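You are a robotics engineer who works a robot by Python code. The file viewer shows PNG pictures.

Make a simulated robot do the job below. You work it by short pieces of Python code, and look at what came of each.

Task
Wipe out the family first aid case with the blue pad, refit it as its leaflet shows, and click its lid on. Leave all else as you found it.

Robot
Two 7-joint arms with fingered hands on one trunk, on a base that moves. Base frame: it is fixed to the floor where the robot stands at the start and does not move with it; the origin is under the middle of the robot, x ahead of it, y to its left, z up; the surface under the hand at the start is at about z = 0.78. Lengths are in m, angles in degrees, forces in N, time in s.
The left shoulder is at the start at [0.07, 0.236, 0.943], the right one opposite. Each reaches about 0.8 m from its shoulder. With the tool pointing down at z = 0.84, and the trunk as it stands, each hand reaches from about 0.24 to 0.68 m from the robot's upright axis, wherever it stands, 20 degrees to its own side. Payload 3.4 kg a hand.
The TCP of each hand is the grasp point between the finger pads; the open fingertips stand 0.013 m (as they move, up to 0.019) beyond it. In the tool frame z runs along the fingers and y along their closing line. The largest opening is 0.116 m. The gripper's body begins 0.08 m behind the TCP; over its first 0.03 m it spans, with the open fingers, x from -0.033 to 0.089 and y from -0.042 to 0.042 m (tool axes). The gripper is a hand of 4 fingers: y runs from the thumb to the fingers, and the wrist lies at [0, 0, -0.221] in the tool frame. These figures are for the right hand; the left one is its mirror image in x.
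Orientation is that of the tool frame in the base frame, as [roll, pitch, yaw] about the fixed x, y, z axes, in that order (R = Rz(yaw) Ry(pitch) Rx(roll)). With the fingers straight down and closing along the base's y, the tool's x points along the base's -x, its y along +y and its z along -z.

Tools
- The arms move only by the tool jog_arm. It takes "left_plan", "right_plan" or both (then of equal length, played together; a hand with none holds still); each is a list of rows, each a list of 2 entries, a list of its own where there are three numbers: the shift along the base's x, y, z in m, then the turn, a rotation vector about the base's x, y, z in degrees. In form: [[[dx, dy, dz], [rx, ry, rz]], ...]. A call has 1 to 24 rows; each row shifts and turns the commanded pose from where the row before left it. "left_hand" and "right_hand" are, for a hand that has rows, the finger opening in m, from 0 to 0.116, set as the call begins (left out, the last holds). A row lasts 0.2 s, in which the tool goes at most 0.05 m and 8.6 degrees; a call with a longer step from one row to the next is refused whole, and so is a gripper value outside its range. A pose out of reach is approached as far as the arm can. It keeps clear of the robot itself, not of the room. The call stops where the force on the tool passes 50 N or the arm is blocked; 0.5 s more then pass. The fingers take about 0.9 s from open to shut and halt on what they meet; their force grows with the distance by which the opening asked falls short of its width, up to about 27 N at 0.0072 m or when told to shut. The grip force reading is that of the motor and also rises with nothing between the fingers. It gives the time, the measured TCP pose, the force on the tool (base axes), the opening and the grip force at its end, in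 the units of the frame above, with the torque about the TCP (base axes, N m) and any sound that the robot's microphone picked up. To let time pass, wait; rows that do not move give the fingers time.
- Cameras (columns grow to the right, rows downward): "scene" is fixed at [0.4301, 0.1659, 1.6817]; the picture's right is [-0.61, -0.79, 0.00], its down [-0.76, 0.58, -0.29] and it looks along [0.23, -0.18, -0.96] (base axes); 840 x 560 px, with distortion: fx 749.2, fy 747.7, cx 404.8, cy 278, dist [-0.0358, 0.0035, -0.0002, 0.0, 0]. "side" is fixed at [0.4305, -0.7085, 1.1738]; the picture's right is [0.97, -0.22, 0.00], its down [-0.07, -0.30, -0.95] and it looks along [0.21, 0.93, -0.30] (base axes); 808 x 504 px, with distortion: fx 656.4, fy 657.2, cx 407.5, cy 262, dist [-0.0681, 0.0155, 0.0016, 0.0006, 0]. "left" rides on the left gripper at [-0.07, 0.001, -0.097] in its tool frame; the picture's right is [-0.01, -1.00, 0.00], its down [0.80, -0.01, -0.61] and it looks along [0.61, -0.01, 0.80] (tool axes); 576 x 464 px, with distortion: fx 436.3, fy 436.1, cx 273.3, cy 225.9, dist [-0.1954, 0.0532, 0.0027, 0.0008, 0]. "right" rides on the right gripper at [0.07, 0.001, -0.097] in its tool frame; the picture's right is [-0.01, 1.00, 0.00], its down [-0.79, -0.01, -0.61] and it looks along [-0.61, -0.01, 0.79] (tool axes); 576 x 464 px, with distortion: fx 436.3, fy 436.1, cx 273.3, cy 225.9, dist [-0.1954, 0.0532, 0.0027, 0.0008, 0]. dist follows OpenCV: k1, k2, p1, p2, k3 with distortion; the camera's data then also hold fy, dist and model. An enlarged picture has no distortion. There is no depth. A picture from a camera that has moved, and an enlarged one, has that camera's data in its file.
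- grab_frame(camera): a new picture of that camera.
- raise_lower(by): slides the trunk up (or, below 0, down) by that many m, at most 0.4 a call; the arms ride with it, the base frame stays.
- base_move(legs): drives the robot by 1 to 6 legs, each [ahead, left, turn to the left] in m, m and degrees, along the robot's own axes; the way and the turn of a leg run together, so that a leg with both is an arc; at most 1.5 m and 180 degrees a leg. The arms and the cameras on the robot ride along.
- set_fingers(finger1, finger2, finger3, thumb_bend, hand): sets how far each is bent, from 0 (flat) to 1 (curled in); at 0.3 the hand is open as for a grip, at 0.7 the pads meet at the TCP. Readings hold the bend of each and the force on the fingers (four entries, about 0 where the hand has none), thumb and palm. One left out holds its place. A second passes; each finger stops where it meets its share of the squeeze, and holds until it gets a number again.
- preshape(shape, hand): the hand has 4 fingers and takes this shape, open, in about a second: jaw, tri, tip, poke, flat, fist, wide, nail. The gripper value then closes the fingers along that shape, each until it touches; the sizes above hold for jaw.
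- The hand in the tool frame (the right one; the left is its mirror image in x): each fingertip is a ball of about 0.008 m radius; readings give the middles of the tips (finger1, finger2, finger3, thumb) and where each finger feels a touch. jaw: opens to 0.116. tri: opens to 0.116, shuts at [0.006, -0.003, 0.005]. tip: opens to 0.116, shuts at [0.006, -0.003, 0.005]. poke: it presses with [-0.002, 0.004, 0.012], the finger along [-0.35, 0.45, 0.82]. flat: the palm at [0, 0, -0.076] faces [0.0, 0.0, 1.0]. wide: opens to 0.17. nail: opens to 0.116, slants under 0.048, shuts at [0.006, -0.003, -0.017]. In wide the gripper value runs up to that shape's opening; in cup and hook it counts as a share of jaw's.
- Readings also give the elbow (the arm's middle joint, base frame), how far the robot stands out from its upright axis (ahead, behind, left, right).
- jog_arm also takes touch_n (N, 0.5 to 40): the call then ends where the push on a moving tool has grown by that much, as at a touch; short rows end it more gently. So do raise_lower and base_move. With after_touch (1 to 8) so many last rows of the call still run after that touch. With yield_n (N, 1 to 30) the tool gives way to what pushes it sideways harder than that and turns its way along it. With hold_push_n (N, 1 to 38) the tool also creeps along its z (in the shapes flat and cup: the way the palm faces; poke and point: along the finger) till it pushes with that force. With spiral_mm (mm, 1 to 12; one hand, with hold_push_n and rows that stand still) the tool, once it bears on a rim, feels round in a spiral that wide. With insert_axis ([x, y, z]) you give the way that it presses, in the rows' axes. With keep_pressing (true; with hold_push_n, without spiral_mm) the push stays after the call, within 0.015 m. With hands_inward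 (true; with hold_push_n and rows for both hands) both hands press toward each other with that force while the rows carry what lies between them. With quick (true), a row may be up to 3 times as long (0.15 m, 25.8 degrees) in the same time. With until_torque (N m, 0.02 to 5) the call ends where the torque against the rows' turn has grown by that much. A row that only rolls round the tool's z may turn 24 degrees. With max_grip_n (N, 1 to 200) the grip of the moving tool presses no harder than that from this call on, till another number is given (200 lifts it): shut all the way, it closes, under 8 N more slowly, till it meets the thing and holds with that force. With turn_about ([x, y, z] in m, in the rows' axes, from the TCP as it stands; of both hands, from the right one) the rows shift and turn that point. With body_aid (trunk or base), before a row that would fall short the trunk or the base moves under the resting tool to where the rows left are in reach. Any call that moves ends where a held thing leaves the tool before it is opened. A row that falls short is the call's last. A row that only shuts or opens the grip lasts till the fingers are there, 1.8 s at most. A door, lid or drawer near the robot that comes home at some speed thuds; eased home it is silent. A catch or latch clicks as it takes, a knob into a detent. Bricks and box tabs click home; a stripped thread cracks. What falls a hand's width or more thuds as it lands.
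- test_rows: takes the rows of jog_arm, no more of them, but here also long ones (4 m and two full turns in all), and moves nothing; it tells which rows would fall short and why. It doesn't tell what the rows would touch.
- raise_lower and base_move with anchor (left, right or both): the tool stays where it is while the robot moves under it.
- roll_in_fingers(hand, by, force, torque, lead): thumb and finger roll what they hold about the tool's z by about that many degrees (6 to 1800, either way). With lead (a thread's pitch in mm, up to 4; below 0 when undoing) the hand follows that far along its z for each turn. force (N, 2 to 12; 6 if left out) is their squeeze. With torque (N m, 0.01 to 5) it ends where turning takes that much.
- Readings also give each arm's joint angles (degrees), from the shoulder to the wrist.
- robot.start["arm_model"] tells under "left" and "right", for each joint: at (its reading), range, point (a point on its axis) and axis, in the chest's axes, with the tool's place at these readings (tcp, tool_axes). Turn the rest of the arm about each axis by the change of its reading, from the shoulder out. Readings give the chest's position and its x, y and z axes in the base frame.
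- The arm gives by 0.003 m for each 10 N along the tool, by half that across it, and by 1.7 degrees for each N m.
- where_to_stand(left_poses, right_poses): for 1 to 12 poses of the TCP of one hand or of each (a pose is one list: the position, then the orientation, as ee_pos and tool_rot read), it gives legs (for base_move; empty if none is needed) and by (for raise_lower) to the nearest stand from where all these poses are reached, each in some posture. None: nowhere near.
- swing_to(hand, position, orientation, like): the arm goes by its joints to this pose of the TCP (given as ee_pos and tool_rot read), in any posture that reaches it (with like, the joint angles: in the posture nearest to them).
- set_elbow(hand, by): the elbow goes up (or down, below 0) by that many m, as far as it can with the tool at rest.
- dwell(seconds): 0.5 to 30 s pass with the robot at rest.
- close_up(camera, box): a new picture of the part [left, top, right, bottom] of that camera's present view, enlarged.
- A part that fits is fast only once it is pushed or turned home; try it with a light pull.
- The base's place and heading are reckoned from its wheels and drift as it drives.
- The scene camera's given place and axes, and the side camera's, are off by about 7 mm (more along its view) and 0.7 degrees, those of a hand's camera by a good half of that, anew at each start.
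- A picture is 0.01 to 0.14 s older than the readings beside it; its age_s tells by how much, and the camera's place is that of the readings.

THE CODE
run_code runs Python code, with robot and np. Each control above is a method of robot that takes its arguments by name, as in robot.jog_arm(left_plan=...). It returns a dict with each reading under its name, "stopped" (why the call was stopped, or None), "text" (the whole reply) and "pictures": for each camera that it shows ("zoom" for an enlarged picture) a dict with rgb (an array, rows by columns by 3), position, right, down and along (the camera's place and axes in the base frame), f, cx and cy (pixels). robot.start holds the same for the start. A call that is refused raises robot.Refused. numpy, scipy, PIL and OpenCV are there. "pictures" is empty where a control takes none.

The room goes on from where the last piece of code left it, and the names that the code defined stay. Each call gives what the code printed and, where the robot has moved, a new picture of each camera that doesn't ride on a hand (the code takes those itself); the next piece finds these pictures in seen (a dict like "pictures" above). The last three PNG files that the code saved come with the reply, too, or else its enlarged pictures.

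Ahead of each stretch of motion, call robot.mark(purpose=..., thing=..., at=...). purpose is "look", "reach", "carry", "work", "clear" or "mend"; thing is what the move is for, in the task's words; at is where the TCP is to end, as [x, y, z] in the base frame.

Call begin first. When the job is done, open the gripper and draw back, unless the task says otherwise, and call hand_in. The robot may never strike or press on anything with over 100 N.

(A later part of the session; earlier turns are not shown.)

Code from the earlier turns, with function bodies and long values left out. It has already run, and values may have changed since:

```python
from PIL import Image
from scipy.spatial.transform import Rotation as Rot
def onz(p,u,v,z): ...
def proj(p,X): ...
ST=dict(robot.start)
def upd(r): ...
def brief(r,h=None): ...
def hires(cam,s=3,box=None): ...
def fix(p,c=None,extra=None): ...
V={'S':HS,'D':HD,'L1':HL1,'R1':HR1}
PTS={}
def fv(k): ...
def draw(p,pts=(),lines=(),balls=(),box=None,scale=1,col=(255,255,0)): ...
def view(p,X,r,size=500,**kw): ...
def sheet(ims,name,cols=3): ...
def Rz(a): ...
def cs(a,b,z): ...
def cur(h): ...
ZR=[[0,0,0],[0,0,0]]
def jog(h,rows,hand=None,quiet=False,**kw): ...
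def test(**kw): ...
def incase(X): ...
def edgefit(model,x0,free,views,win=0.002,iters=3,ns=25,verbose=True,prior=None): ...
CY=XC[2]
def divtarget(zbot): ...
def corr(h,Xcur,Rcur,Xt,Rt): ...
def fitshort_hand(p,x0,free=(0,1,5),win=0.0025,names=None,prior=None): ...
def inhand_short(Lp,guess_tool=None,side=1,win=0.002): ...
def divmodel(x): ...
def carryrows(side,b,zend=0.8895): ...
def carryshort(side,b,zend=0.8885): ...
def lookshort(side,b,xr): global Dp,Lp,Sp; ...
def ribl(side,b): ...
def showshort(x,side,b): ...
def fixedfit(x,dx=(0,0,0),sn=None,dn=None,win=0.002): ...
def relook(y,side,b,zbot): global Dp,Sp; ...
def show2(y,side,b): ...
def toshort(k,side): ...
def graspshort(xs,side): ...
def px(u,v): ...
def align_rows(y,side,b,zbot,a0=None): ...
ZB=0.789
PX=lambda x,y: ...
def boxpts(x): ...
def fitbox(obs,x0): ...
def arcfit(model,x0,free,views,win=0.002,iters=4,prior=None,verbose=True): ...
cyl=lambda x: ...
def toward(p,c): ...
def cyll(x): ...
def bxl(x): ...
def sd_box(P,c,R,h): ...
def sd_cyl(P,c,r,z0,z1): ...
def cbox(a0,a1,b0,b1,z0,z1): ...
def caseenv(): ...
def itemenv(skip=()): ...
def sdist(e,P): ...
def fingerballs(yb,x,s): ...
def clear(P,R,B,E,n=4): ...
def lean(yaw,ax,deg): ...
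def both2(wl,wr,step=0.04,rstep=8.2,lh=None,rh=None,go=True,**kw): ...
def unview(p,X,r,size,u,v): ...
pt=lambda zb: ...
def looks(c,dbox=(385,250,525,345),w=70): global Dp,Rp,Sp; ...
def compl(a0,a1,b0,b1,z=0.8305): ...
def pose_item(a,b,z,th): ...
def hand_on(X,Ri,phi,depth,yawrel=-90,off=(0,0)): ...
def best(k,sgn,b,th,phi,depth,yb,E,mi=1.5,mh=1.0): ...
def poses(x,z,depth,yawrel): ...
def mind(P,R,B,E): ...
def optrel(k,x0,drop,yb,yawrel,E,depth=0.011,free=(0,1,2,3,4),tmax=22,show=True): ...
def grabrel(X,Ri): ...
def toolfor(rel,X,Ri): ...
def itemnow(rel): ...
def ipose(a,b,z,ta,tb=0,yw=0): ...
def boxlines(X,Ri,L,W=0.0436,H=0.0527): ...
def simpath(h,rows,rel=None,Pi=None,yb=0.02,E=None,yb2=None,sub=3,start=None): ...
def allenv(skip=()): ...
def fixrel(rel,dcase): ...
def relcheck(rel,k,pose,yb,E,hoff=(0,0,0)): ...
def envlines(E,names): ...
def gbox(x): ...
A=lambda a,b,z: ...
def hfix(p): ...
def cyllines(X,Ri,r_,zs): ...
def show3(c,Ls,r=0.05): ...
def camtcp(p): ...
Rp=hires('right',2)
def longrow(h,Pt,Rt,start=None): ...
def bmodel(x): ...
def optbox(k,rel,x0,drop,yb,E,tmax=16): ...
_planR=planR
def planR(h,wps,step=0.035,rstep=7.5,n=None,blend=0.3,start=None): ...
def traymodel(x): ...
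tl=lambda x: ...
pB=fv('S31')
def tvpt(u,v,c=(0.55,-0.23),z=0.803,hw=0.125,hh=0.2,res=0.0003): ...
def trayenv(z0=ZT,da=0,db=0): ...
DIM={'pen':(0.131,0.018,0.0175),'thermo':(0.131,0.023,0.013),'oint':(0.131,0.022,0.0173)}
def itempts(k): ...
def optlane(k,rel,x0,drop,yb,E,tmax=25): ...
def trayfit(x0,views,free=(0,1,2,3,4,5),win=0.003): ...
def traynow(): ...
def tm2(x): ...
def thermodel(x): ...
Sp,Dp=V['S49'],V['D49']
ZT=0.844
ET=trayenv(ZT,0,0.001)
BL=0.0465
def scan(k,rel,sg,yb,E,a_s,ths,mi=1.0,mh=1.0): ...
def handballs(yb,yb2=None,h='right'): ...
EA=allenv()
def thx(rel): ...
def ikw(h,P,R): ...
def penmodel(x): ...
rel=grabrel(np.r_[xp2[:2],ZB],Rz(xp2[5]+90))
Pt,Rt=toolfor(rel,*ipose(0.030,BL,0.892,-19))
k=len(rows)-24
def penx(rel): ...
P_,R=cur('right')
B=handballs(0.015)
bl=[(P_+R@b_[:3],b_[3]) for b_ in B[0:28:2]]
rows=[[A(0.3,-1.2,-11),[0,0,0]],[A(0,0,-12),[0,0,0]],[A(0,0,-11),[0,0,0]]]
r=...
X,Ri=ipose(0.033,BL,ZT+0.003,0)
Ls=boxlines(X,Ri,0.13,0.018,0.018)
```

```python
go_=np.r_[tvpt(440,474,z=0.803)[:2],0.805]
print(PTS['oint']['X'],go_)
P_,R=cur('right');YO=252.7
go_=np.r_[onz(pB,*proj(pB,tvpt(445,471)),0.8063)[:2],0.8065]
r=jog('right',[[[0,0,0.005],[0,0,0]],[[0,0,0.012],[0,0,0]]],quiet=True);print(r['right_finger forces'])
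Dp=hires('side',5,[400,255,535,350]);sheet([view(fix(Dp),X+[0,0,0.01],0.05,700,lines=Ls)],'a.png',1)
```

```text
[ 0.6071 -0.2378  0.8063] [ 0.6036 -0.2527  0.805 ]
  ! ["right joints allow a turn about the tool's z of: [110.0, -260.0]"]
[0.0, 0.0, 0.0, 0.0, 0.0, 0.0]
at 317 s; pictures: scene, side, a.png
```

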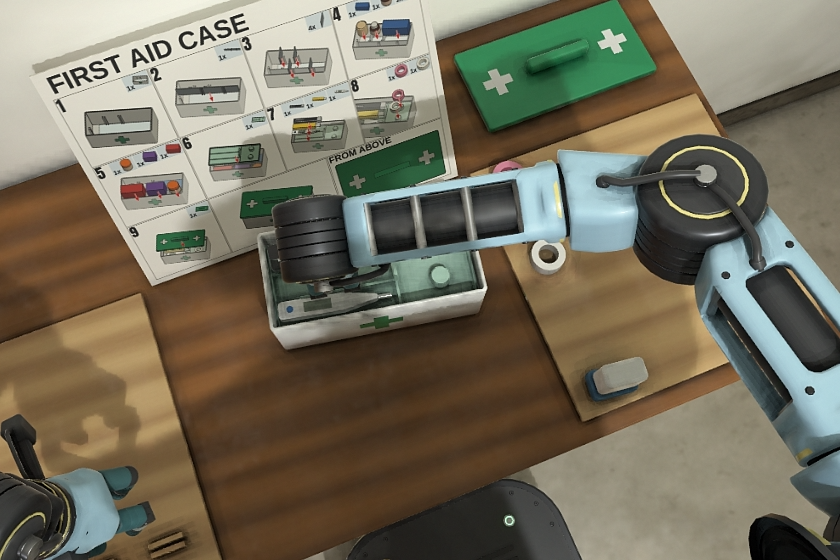

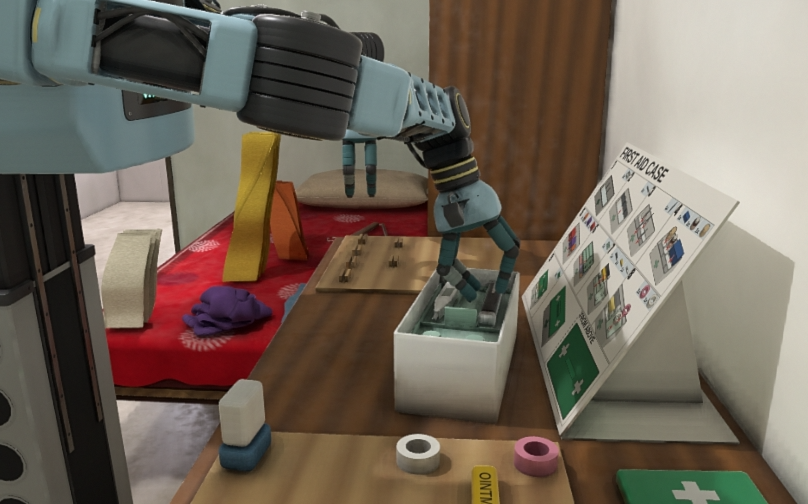

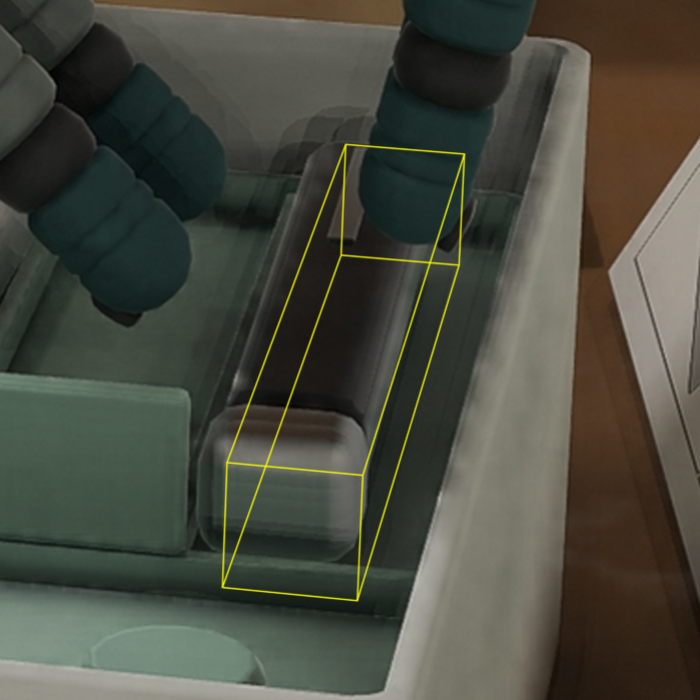

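```python
robot.mark(purpose='reach',thing='ointment',at=go_.round(3).tolist())
P_,R=cur('right')
rows=planR('right',[(P_+[-0.003,0,0.04],None),(np.array([0.64,-0.13,0.925]),250),(go_+[0.003,0.012,0.085],YO),(go_+[0,0,0.045],YO)],step=0.042,rstep=8);test(right_plan=rows);simpath('right',rows,yb=0.025,E=EA)
r=jog('right',rows,hand=0.034)
V['R53']=hires('right',2);pR=hfix(V['R53']);P_,R=cur('right');print(P_-camtcp(V['R53']))
V['S53']=hires('scene',6,[245,185,500,360]);pQ=fv('S53')
xq=edgefit(penmodel,np.r_[cs(0.029,0.049,ZT+0.003),0,0,CY-90,0.018,0.0187,0.13],[0,1,5],[(pQ,['cl','cr',('c0',.3,.7),('c1',.3,.7)])],win=0.002,iters=4,ns=8);print(incase(xq[:3]),xq[5])
Image.fromarray(draw(pQ,lines=[np.array(v) for v in penmodel(xq).values()],box=[50,200,1050,950],scale=1.3)).save('b.png')
def ointmodel(x):
    X=np.array(x[:3]);Ri=Rot.from_euler('xyz',x[3:6],degrees=True).as_matrix();W,H,L=x[6:9];f=lambda l,w,z:X+Ri@np.array([l,w,z]);M={}
    for n,s in(('l',1),('r',-1)):
        M['t'+n]=(f(L/2,s*W/2,H-.003),f(-L/2,s*W/2,H-.003));M['b'+n]=(f(L/2,s*W/2,.003),f(-L/2,s*W/2,.003));M['c'+n]=(f(L/2+.002,s*.007,H/2),f(L/2+.023,s*.007,H/2))
    M['e']=(f(-L/2,.008,H-.003),f(-L/2,-.008,H-.003));M['eb']=(f(-L/2,.008,.003),f(-L/2,-.008,.003));M['ce']=(f(L/2+.024,.005,H/2),f(L/2+.024,-.005,H/2));M['s']=(f(L/2,.008,H-.003),f(L/2,-.008,H-.003))
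    return M
xo=np.r_[go_[:2],ZB,0,0,YO,0.0225,0.0173,0.106]
Ls=[np.array(v) for v in ointmodel(xo).values()]
sheet([view(pR,go_,0.08,760,lines=Ls,balls=[(P_+R@np.array(t_),0.008) for t_ in ST['right_fingertips']]),view(pB,go_,0.085,760,lines=Ls)],'a.png',2)
```

```text
every row is in reach
right fingertips at the last pose, as now bent (base frame): [[0.573, -0.262, 0.847], [0.586, -0.226, 0.847], [0.624, -0.238, 0.847], [0.613, -0.273, 0.847]]
0:wallB 12; 1:wallB 33; 2:tab 33; 3:tab 33; 4:wallR 30; 5:wallR 31; 6:wallB 32; 7:wallB 52; 8:wallB 84; 9:leaflet 107; 10:leaflet 105
t=320.3 stopped=None
 right: p=[ 0.6039 -0.2533  0.8504] rot=[179.9, -0.2, -107.5] F=[0.1, 0.4, -0.1] T=[0.01, 0.04, 0.0] gap=0.0336 grip=0.1 q=[73.0, 55.3, -90.7, 86.5, -99.3, 74.9, 33.6]
  ! ["right joints allow a turn about the tool's z of: [140.0, -200.0]"]
[ 0.     -0.0003  0.0008]
{'sc:cl': (8, 0.01, 0.02), 'sc:cr': (8, -0.01, 0.05), 'sc:c0': (8, -0.03, 0.0), 'sc:c1': (8, 0.02, 0.02)}
[0.0291 0.0484 0.847 ] -116.25639869628054
at 320 s; pictures: scene, side, b.png, a.png
```

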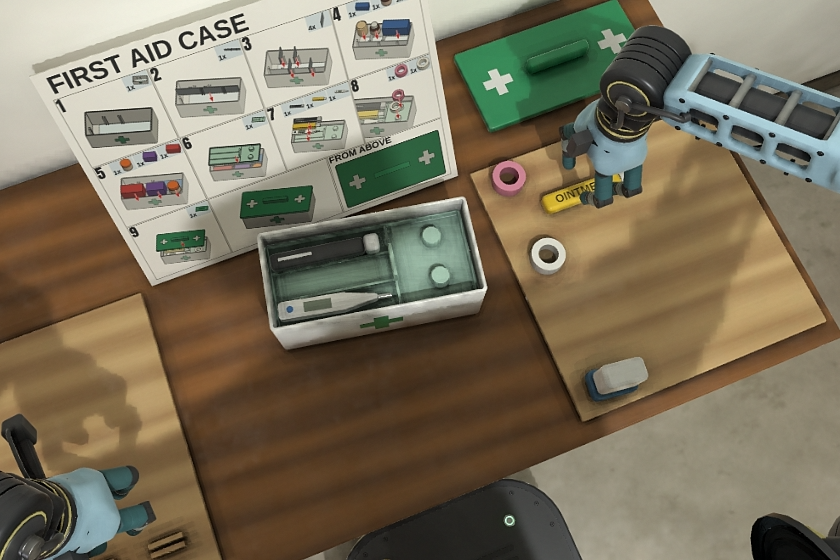

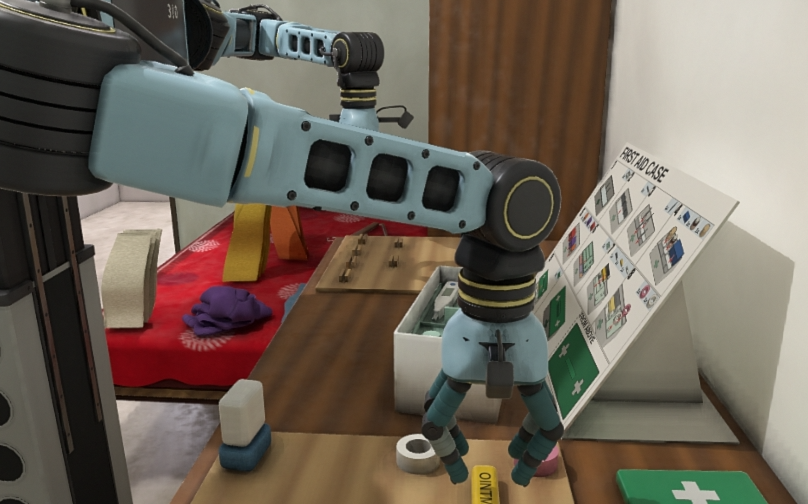

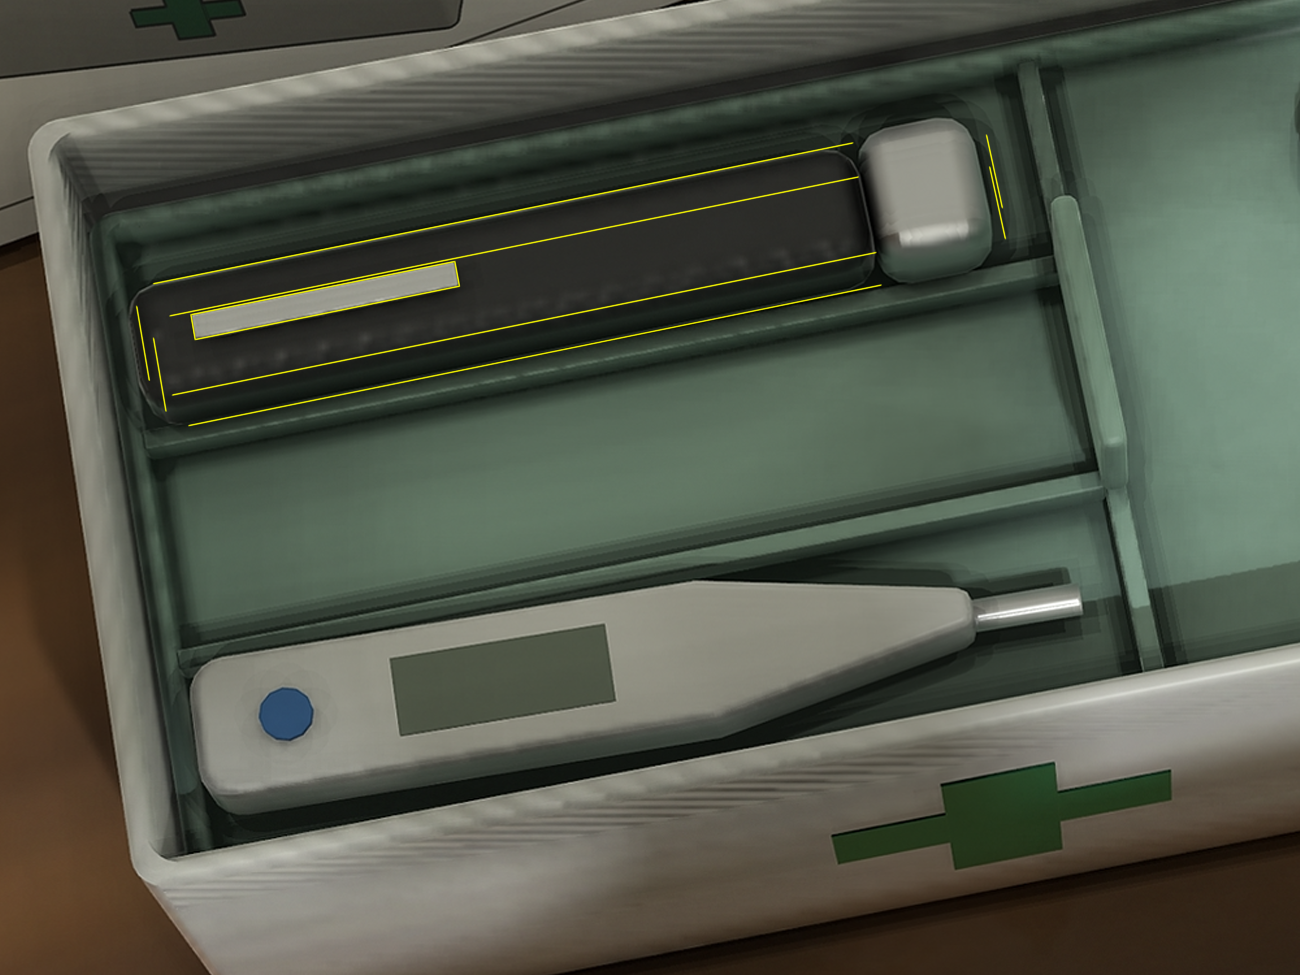

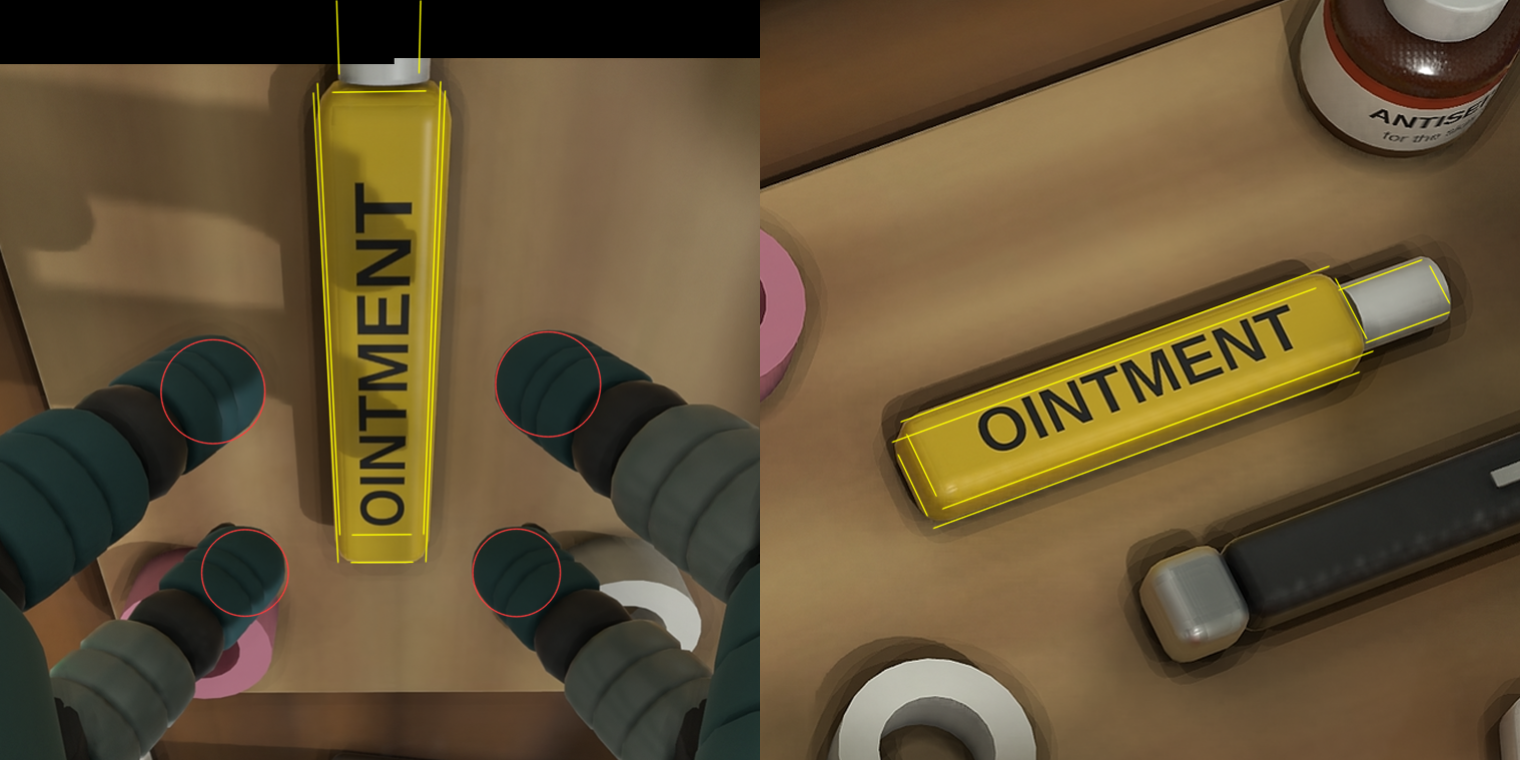

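```python
import inspect
print(go_,YO,xo,cur('right'))
print(DIM)
p=robot.grab_frame(camera='right')
from PIL import Image
Image.fromarray(p['pictures']['right']['rgb']).resize((1152,928)).save('r.png')
p=robot.grab_frame(camera='scene')
Image.fromarray(p['pictures']['scene']['rgb']).resize((1680,1120)).save('s.png')
```

```text
[ 0.6034 -0.2528  0.8065] 252.7 [  0.6034  -0.2528   0.789    0.       0.     252.7      0.0225   0.0173   0.106 ] (array([ 0.6039, -0.2533,  0.8504]), array([[-0.3007, -0.9537, -0.0027],
       [-0.9537,  0.3007, -0.0028],
       [ 0.0035,  0.0017, -1.    ]]))
{'pen': (0.131, 0.019, 0.018), 'thermo': (0.1335, 0.022, 0.0135), 'oint': (0.131, 0.022, 0.0173)}
at 320 s; pictures: r.png, s.png
```

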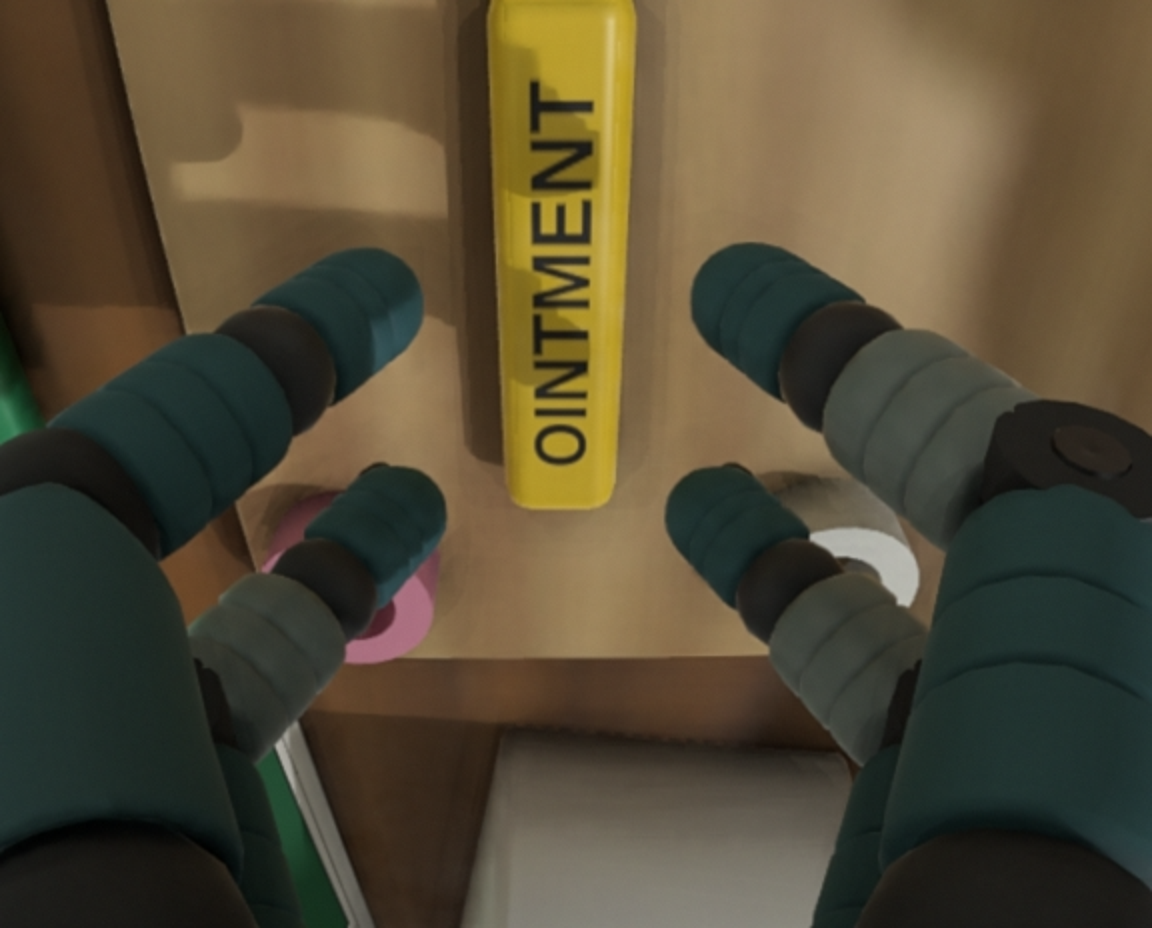

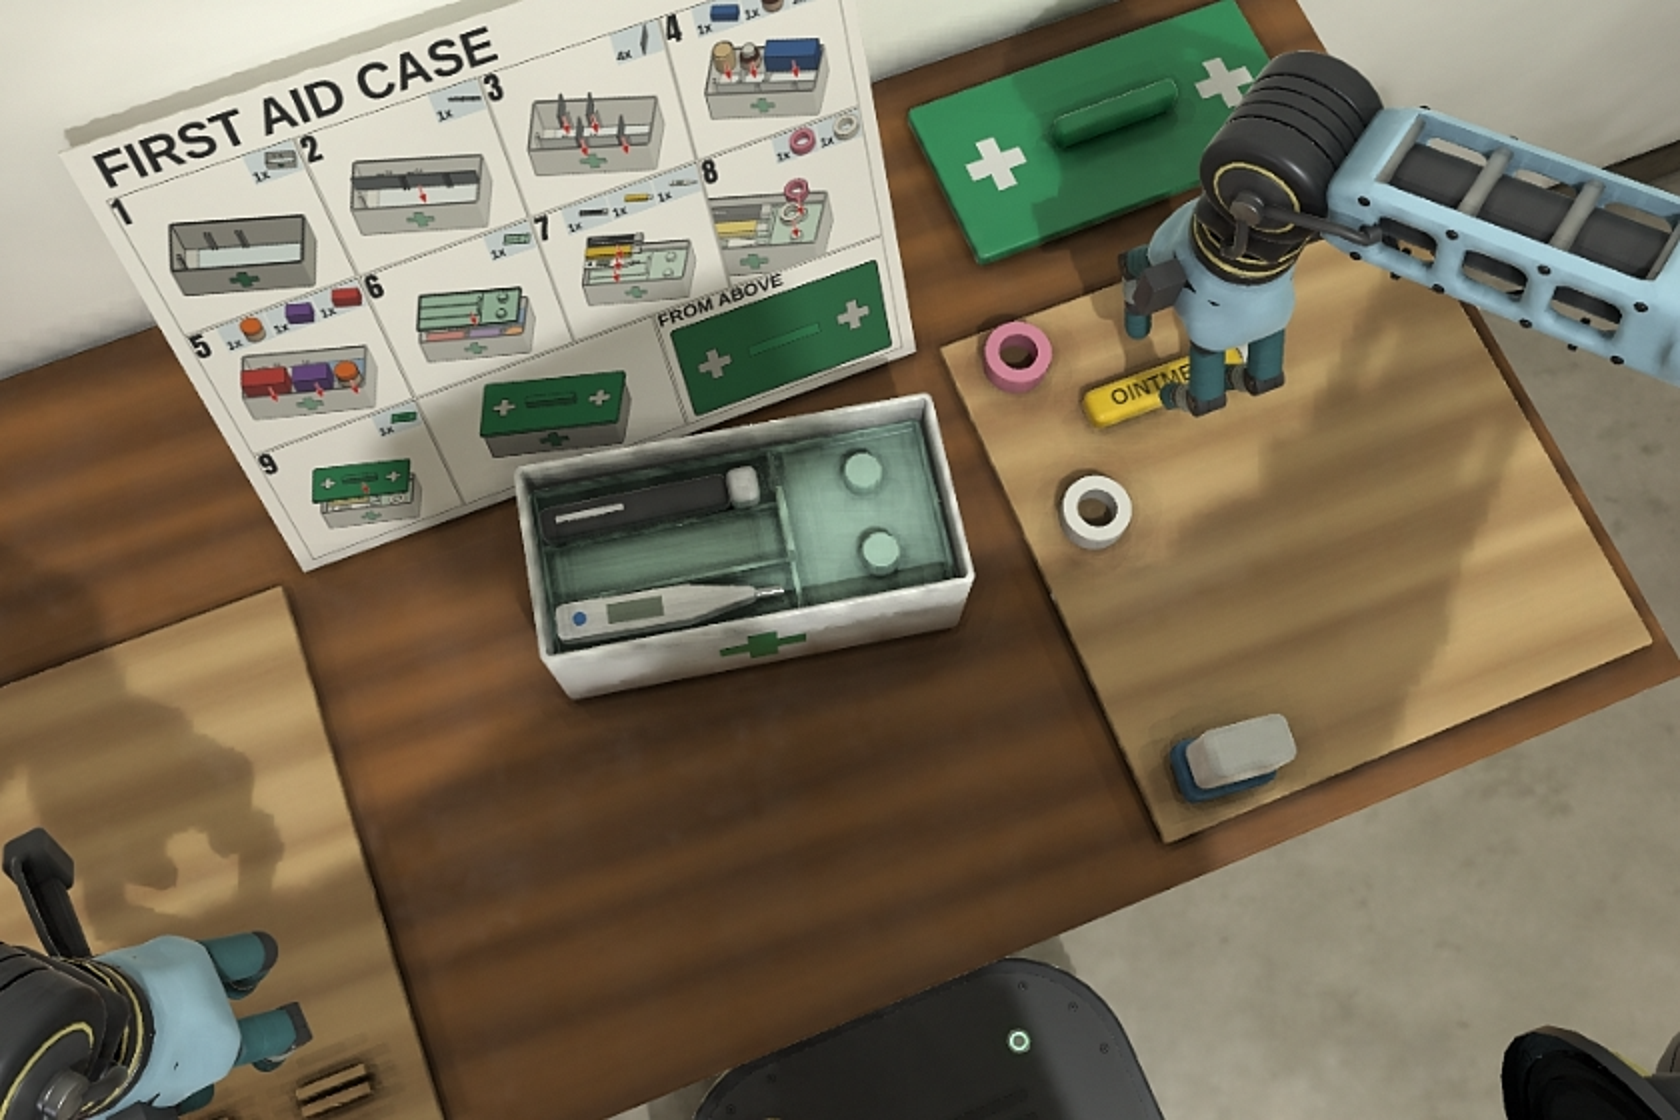

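```python
P_,R=cur('right')
tgt=go_.copy();tgt[2]=0.8053
tgt[:2]+=R[:2,1]*0.0004
robot.mark(purpose='reach',thing='ointment tube',at=tgt.round(4).tolist())
rows=planR('right',[(tgt,YO)],step=0.018)
print(rows)
jog('right',rows)
jog('right',[ZR,ZR] if not isinstance(ZR[0][0],list) else ZR,hand=0,max_grip_n=8)
Rp=hires('right',2)
c=np.array(xo[:3])+[0,0,0.008]
Ls=list(ointmodel(xo).values())
Ls=[np.array(l) for l in Ls]
sheet([view(hfix(Rp),c,0.06,700,lines=Ls),view(hfix(Rp),c,0.06,700)],'a.png',2)
```

```text
[[[-0.00017, 0.00013, -0.00902], [0.032, -0.031, 0.04]], [[-0.00028, 0.00022, -0.01503], [0.054, -0.052, 0.067]], [[-0.00028, 0.00022, -0.01503], [0.054, -0.052, 0.067]], [[-0.00011, 9e-05, -0.00601], [0.021, -0.021, 0.027]]]
t=322.1 stopped=None
 right: p=[ 0.6016 -0.2515  0.807 ] rot=[179.9, -0.2, -107.5] F=[0.0, 0.4, -0.1] T=[-0.02, -0.01, 0.02] gap=0.0336 grip=0.1 q=[71.9, 52.8, -95.8, 82.7, -99.1, 68.7, 33.3]
  ! ["right joints allow a turn about the tool's z of: [140.0, -200.0]"]
t=323.4 stopped=None
 right: p=[ 0.6035 -0.2515  0.807 ] rot=[179.9, -0.2, -107.5] F=[0.0, 0.0, -0.4] T=[0.04, -0.03, -0.05] gap=0.0204 grip=8.1 q=[71.8, 52.7, -95.8, 82.7, -99.1, 68.7, 33.4]
  ! ["right joints allow a turn about the tool's z of: [140.0, -200.0]"]
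at 323 s; pictures: scene, side, a.png
```

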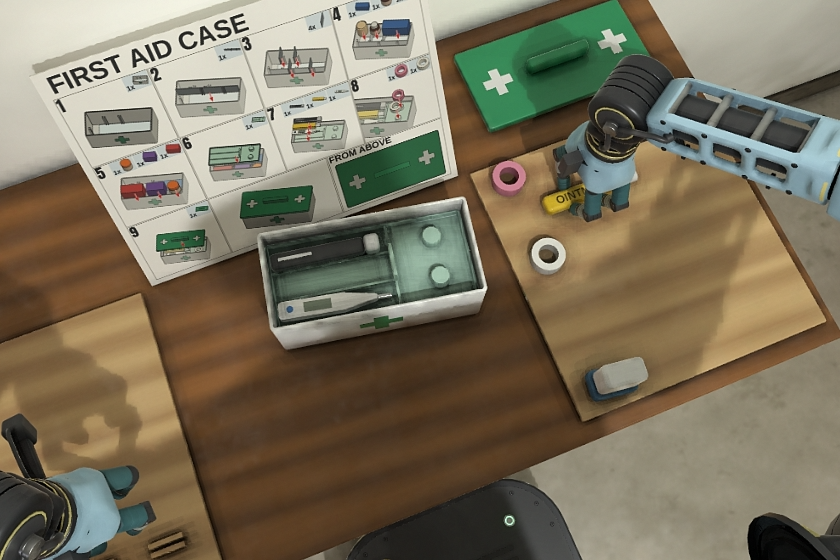

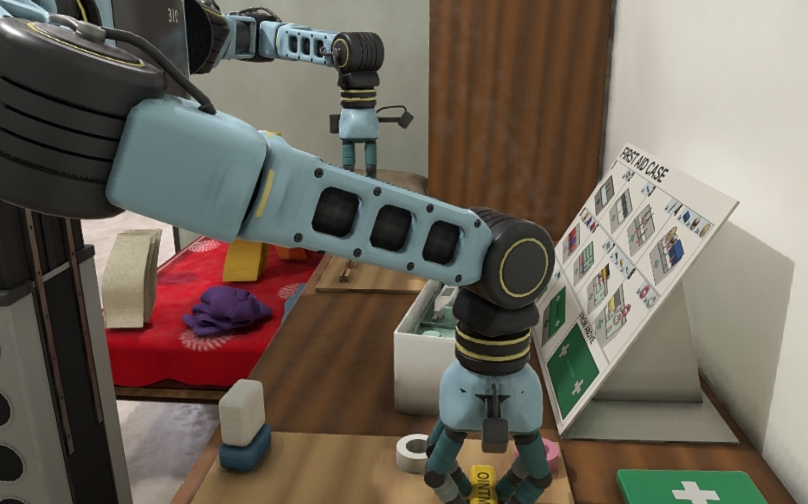

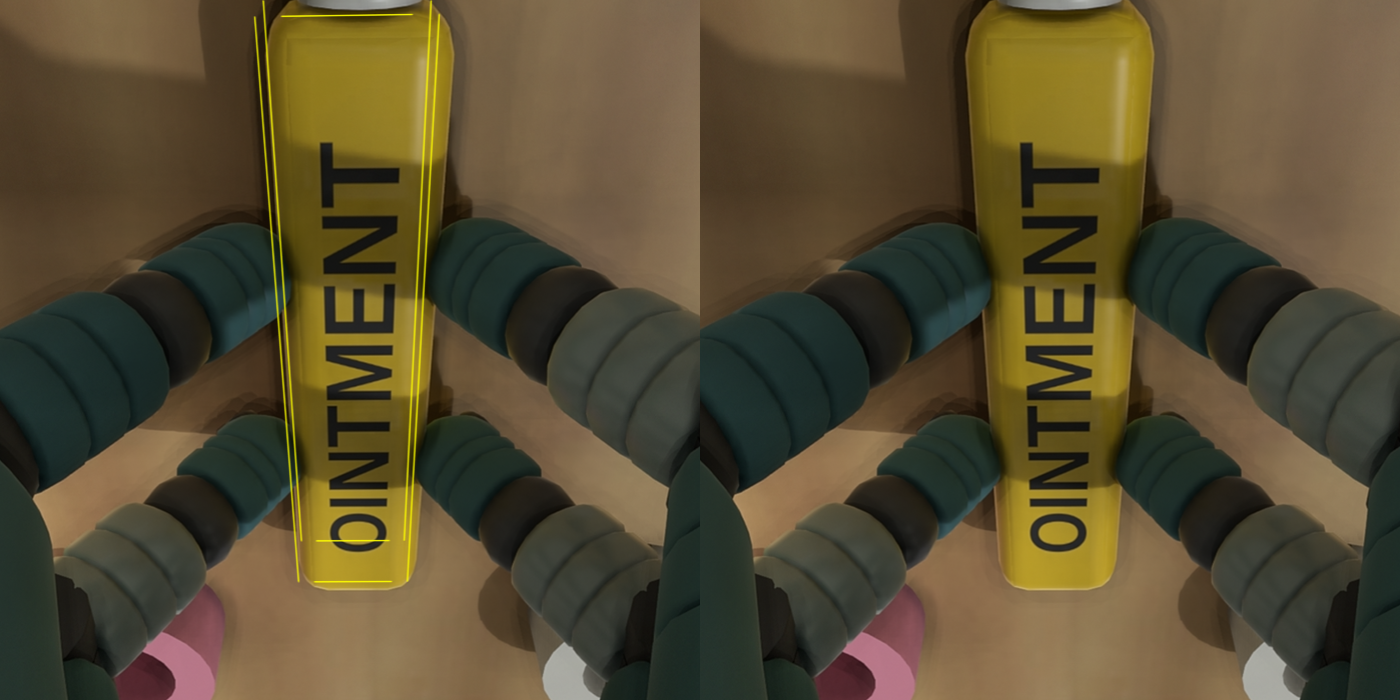

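```python
P_,R=cur('right')
Xo=np.array(xo[:3])+R[:,1]*0.0012+Rz(YO)@np.array([0.012-0.001,0,0])+[0,0,0.0173/2]
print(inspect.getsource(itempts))
rel=grabrel(Xo,Rz(YO+90));print(rel)
X,Ri=ipose(-0.001,BL,0.905,0)
Pt,Rt=toolfor(rel,X,Ri);print(Pt,Rot.from_matrix(Rt).as_euler('xyz',degrees=True),incase(Pt))
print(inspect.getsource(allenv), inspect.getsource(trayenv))
print(list(EA.keys()) if isinstance(EA,dict) else type(EA), list(ET.keys()) if isinstance(ET,dict) else type(ET))
```

```text
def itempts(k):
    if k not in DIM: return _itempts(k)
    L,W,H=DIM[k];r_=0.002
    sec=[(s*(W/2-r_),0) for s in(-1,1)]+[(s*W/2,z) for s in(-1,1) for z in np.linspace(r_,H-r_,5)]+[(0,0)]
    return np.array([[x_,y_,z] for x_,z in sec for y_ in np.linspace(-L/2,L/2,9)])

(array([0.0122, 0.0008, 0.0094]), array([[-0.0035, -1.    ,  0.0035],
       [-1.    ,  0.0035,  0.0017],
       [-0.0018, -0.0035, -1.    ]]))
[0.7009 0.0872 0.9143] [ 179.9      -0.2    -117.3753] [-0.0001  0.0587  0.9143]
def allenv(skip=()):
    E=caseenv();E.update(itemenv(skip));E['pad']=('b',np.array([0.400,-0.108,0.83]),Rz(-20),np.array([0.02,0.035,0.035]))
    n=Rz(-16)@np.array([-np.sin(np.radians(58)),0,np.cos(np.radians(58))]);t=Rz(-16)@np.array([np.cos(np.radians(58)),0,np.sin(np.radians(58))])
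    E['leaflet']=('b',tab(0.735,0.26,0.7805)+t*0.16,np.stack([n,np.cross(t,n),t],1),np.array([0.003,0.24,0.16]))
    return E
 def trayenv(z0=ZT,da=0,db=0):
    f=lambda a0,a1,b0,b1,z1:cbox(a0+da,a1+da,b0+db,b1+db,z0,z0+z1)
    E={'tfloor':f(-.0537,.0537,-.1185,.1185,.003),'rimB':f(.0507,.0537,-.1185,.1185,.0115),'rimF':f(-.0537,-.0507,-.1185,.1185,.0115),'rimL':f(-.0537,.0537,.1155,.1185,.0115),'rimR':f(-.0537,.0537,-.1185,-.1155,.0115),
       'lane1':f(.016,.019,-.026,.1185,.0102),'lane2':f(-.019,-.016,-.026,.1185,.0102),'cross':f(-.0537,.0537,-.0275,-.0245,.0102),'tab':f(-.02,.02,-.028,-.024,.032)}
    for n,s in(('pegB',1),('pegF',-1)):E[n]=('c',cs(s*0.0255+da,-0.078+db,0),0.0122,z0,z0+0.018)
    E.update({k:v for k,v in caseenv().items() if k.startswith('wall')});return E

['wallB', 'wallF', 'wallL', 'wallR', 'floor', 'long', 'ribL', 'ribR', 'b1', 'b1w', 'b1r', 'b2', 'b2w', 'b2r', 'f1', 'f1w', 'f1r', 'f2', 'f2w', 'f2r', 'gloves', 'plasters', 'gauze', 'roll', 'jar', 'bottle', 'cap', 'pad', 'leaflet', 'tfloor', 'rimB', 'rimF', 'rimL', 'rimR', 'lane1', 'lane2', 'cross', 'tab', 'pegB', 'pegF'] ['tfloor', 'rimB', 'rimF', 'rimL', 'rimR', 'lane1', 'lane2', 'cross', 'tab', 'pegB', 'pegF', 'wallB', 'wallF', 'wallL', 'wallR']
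at 323 s; pictures: none, as the robot has not moved
```

```python
Xo=Xo-[0,0,0.0173/2]
rel=grabrel(Xo,Rz(YO+90));print(rel)
EO=dict(EA);EO['pen']=cbox(0.0195,0.0385,-0.019,0.112,0.847,0.866);EO['thermo']=cbox(-0.043,-0.021,-0.019,0.113,0.847,0.861)
Pi=itempts('oint')
X,Ri=ipose(-0.002,BL,0.886,0)
Pt,Rt=toolfor(rel,X,Ri)
P_,R=cur('right')
w=[(P_+[0,0,0.045],None),(np.r_[P_[:2]+0.2*(Pt[:2]-P_[:2]),0.925],None),(np.r_[P_[:2]+0.85*(Pt[:2]-P_[:2]),0.928],Rt),(Pt,Rt)]
rows=planR('right',w,step=0.035)
print(len(rows));simpath('right',rows,rel,Pi,0.017,EO)
test(right_plan=rows)
```

```text
(array([0.0122, 0.0008, 0.018 ]), array([[-0.0035, -1.    ,  0.0035],
       [-1.    ,  0.0035,  0.0017],
       [-0.0018, -0.0035, -1.    ]]))
14
0:leaflet 94|leaflet 85; 1:leaflet 101|leaflet 91; 2:wallB 105|wallB 80; 3:wallB 85|wallB 58; 4:wallB 65|wallR 39; 5:wallB 43|wallR 27; 6:wallB 33|wallR 28; 7:wallB 33|wallR 28; 8:wallR 33|wallR 28; 9:wallB 36|wallR 29; 10:tab 39|wallR 30; 11:tab 37|tab 29; 12:pen 30|tab 16; 13:pen 25|wallL 10
every row is in reach
right fingertips at the last pose, as now bent (base frame): [[0.674, 0.08, 0.899], [0.692, 0.113, 0.9], [0.723, 0.097, 0.9], [0.706, 0.064, 0.9]]
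at 323 s; pictures: scene, side
```

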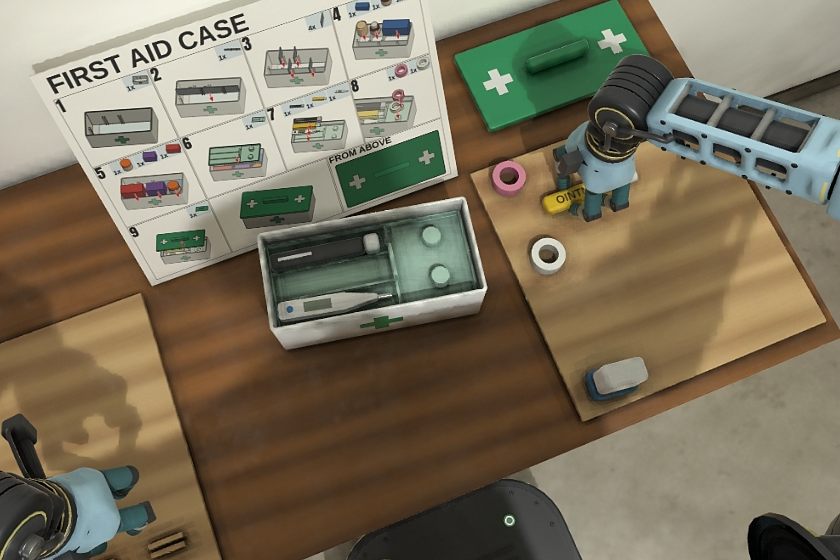

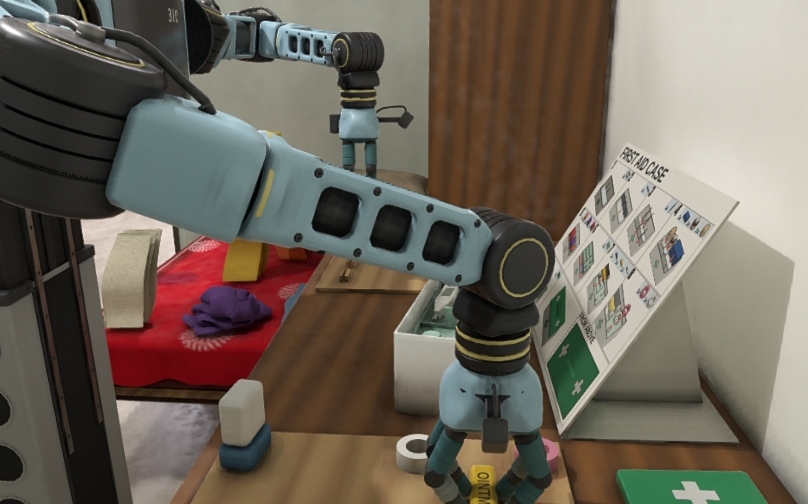

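```python
Pf,_=toolfor(rel,*ipose(-0.001,BL,0.858,0))
robot.mark(purpose='carry',thing='ointment tube',at=Pf.round(4).tolist())
jog('right',rows)
X,Ri=itemnow(rel);print(incase(X))
def ointL():
    X,Ri=itemnow(rel)
    Rm=Ri@Rz(-90);o=X-Rm@np.array([0.011,0,0])
    x=np.r_[o,Rot.from_matrix(Rm).as_euler('xyz',degrees=True),xo[6:9]]
    return [np.array(l) for l in ointmodel(x).values()]
c=cs(0,BL,0.875)
looks(c,(380,235,540,350),w=90)
Ls=ointL()+envlines({k:ET[k] for k in('lane1','lane2','tab','rimL')})
show3(c,Ls,0.085)
```

```text
t=327.4 stopped=None
 right: p=[0.7002 0.0893 0.904 ] rot=[180.0, 0.1, -116.9] F=[-0.4, -0.2, -0.7] T=[-0.04, 0.01, 0.0] gap=0.0203 grip=8.0 q=[81.1, 2.4, -91.9, 66.1, -97.3, 84.1, 74.7]
  ! ["right joints allow a turn about the tool's z of: [100.0, -240.0]"]
[-0.0024  0.0481  0.8859]
Traceback (most recent call last):
  File "code186", line 12, in <module>
    Ls=ointL()+envlines({k:ET[k] for k in('lane1','lane2','tab','rimL')})
               ~~~~~~~~^^^^^^^^^^^^^^^^^^^^^^^^^^^^^^^^^^^^^^^^^^^^^^^^^^
TypeError: envlines() missing 1 required positional argument: 'names'
at 327 s; pictures: scene, side, 1597_zoom.png, 1598_zoom.png, 1599_zoom.png
```

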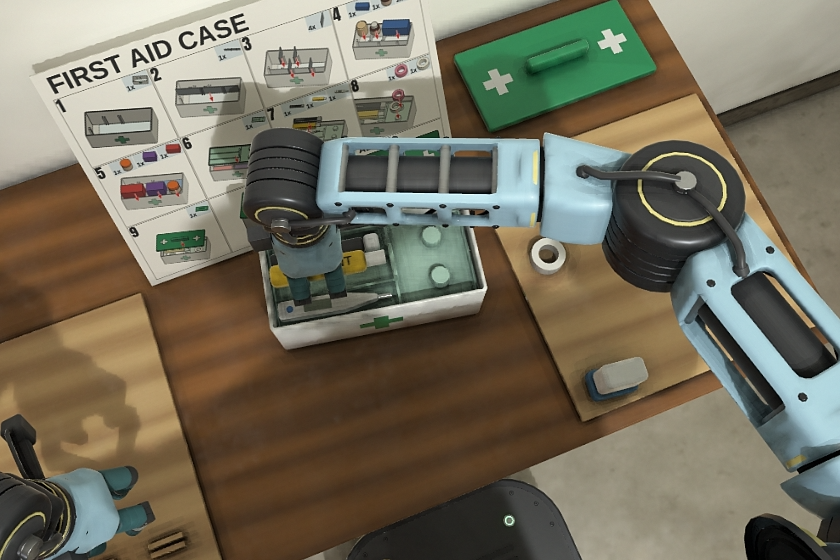

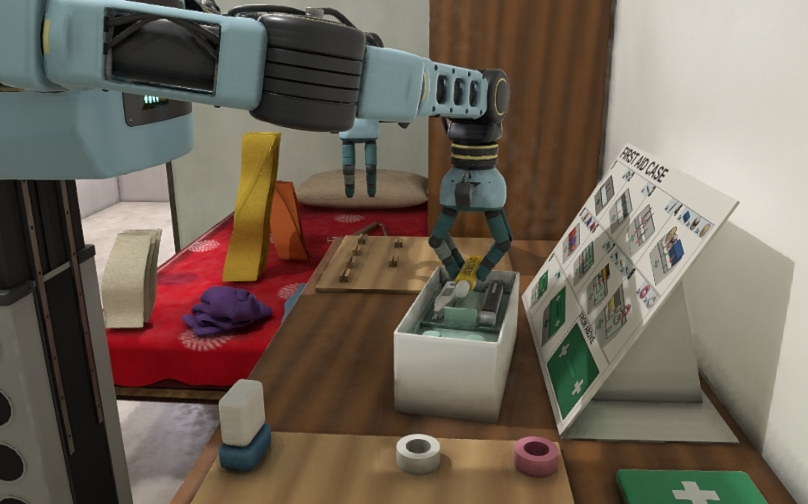

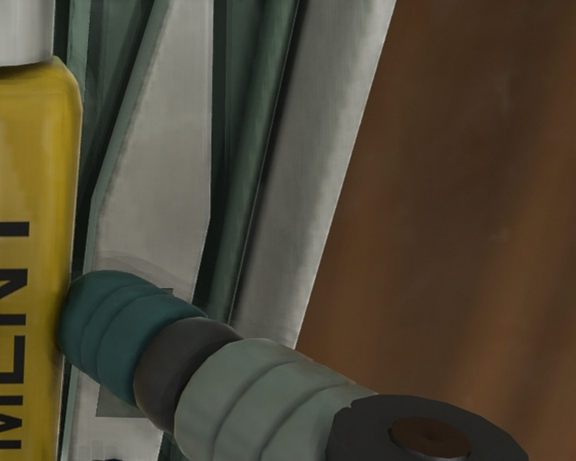

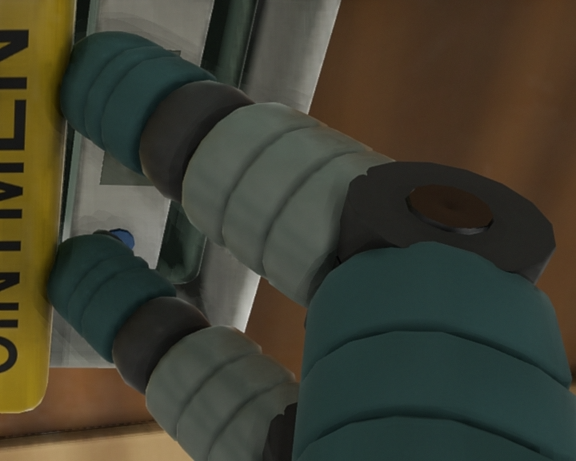

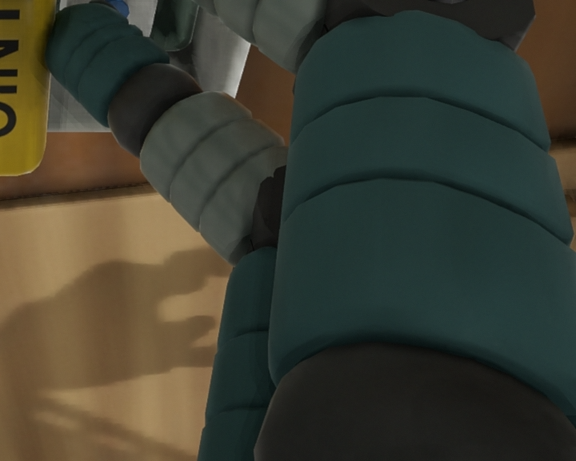

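```python
Ls=ointL()+envlines(ET,('lane1','lane2','tab','rimL'))
show3(c,Ls,0.085)
print(incase(camtcp(Rp)),incase(cur('right')[0]))
sheet([view(fix(Sp),cs(0,0.11,0.88),0.03,700,lines=Ls),view(fix(Sp),cs(0,-0.015,0.88),0.03,700,lines=Ls),view(fix(Dp),cs(0,-0.015,0.88),0.045,700,lines=Ls),view(fix(Dp),cs(0,-0.015,0.88),0.045,700)],'b.png',2)
```

```text
[-0.0019  0.0596  0.9034] [-0.0016  0.0602  0.904 ]
at 327 s; pictures: a.png, b.png
```

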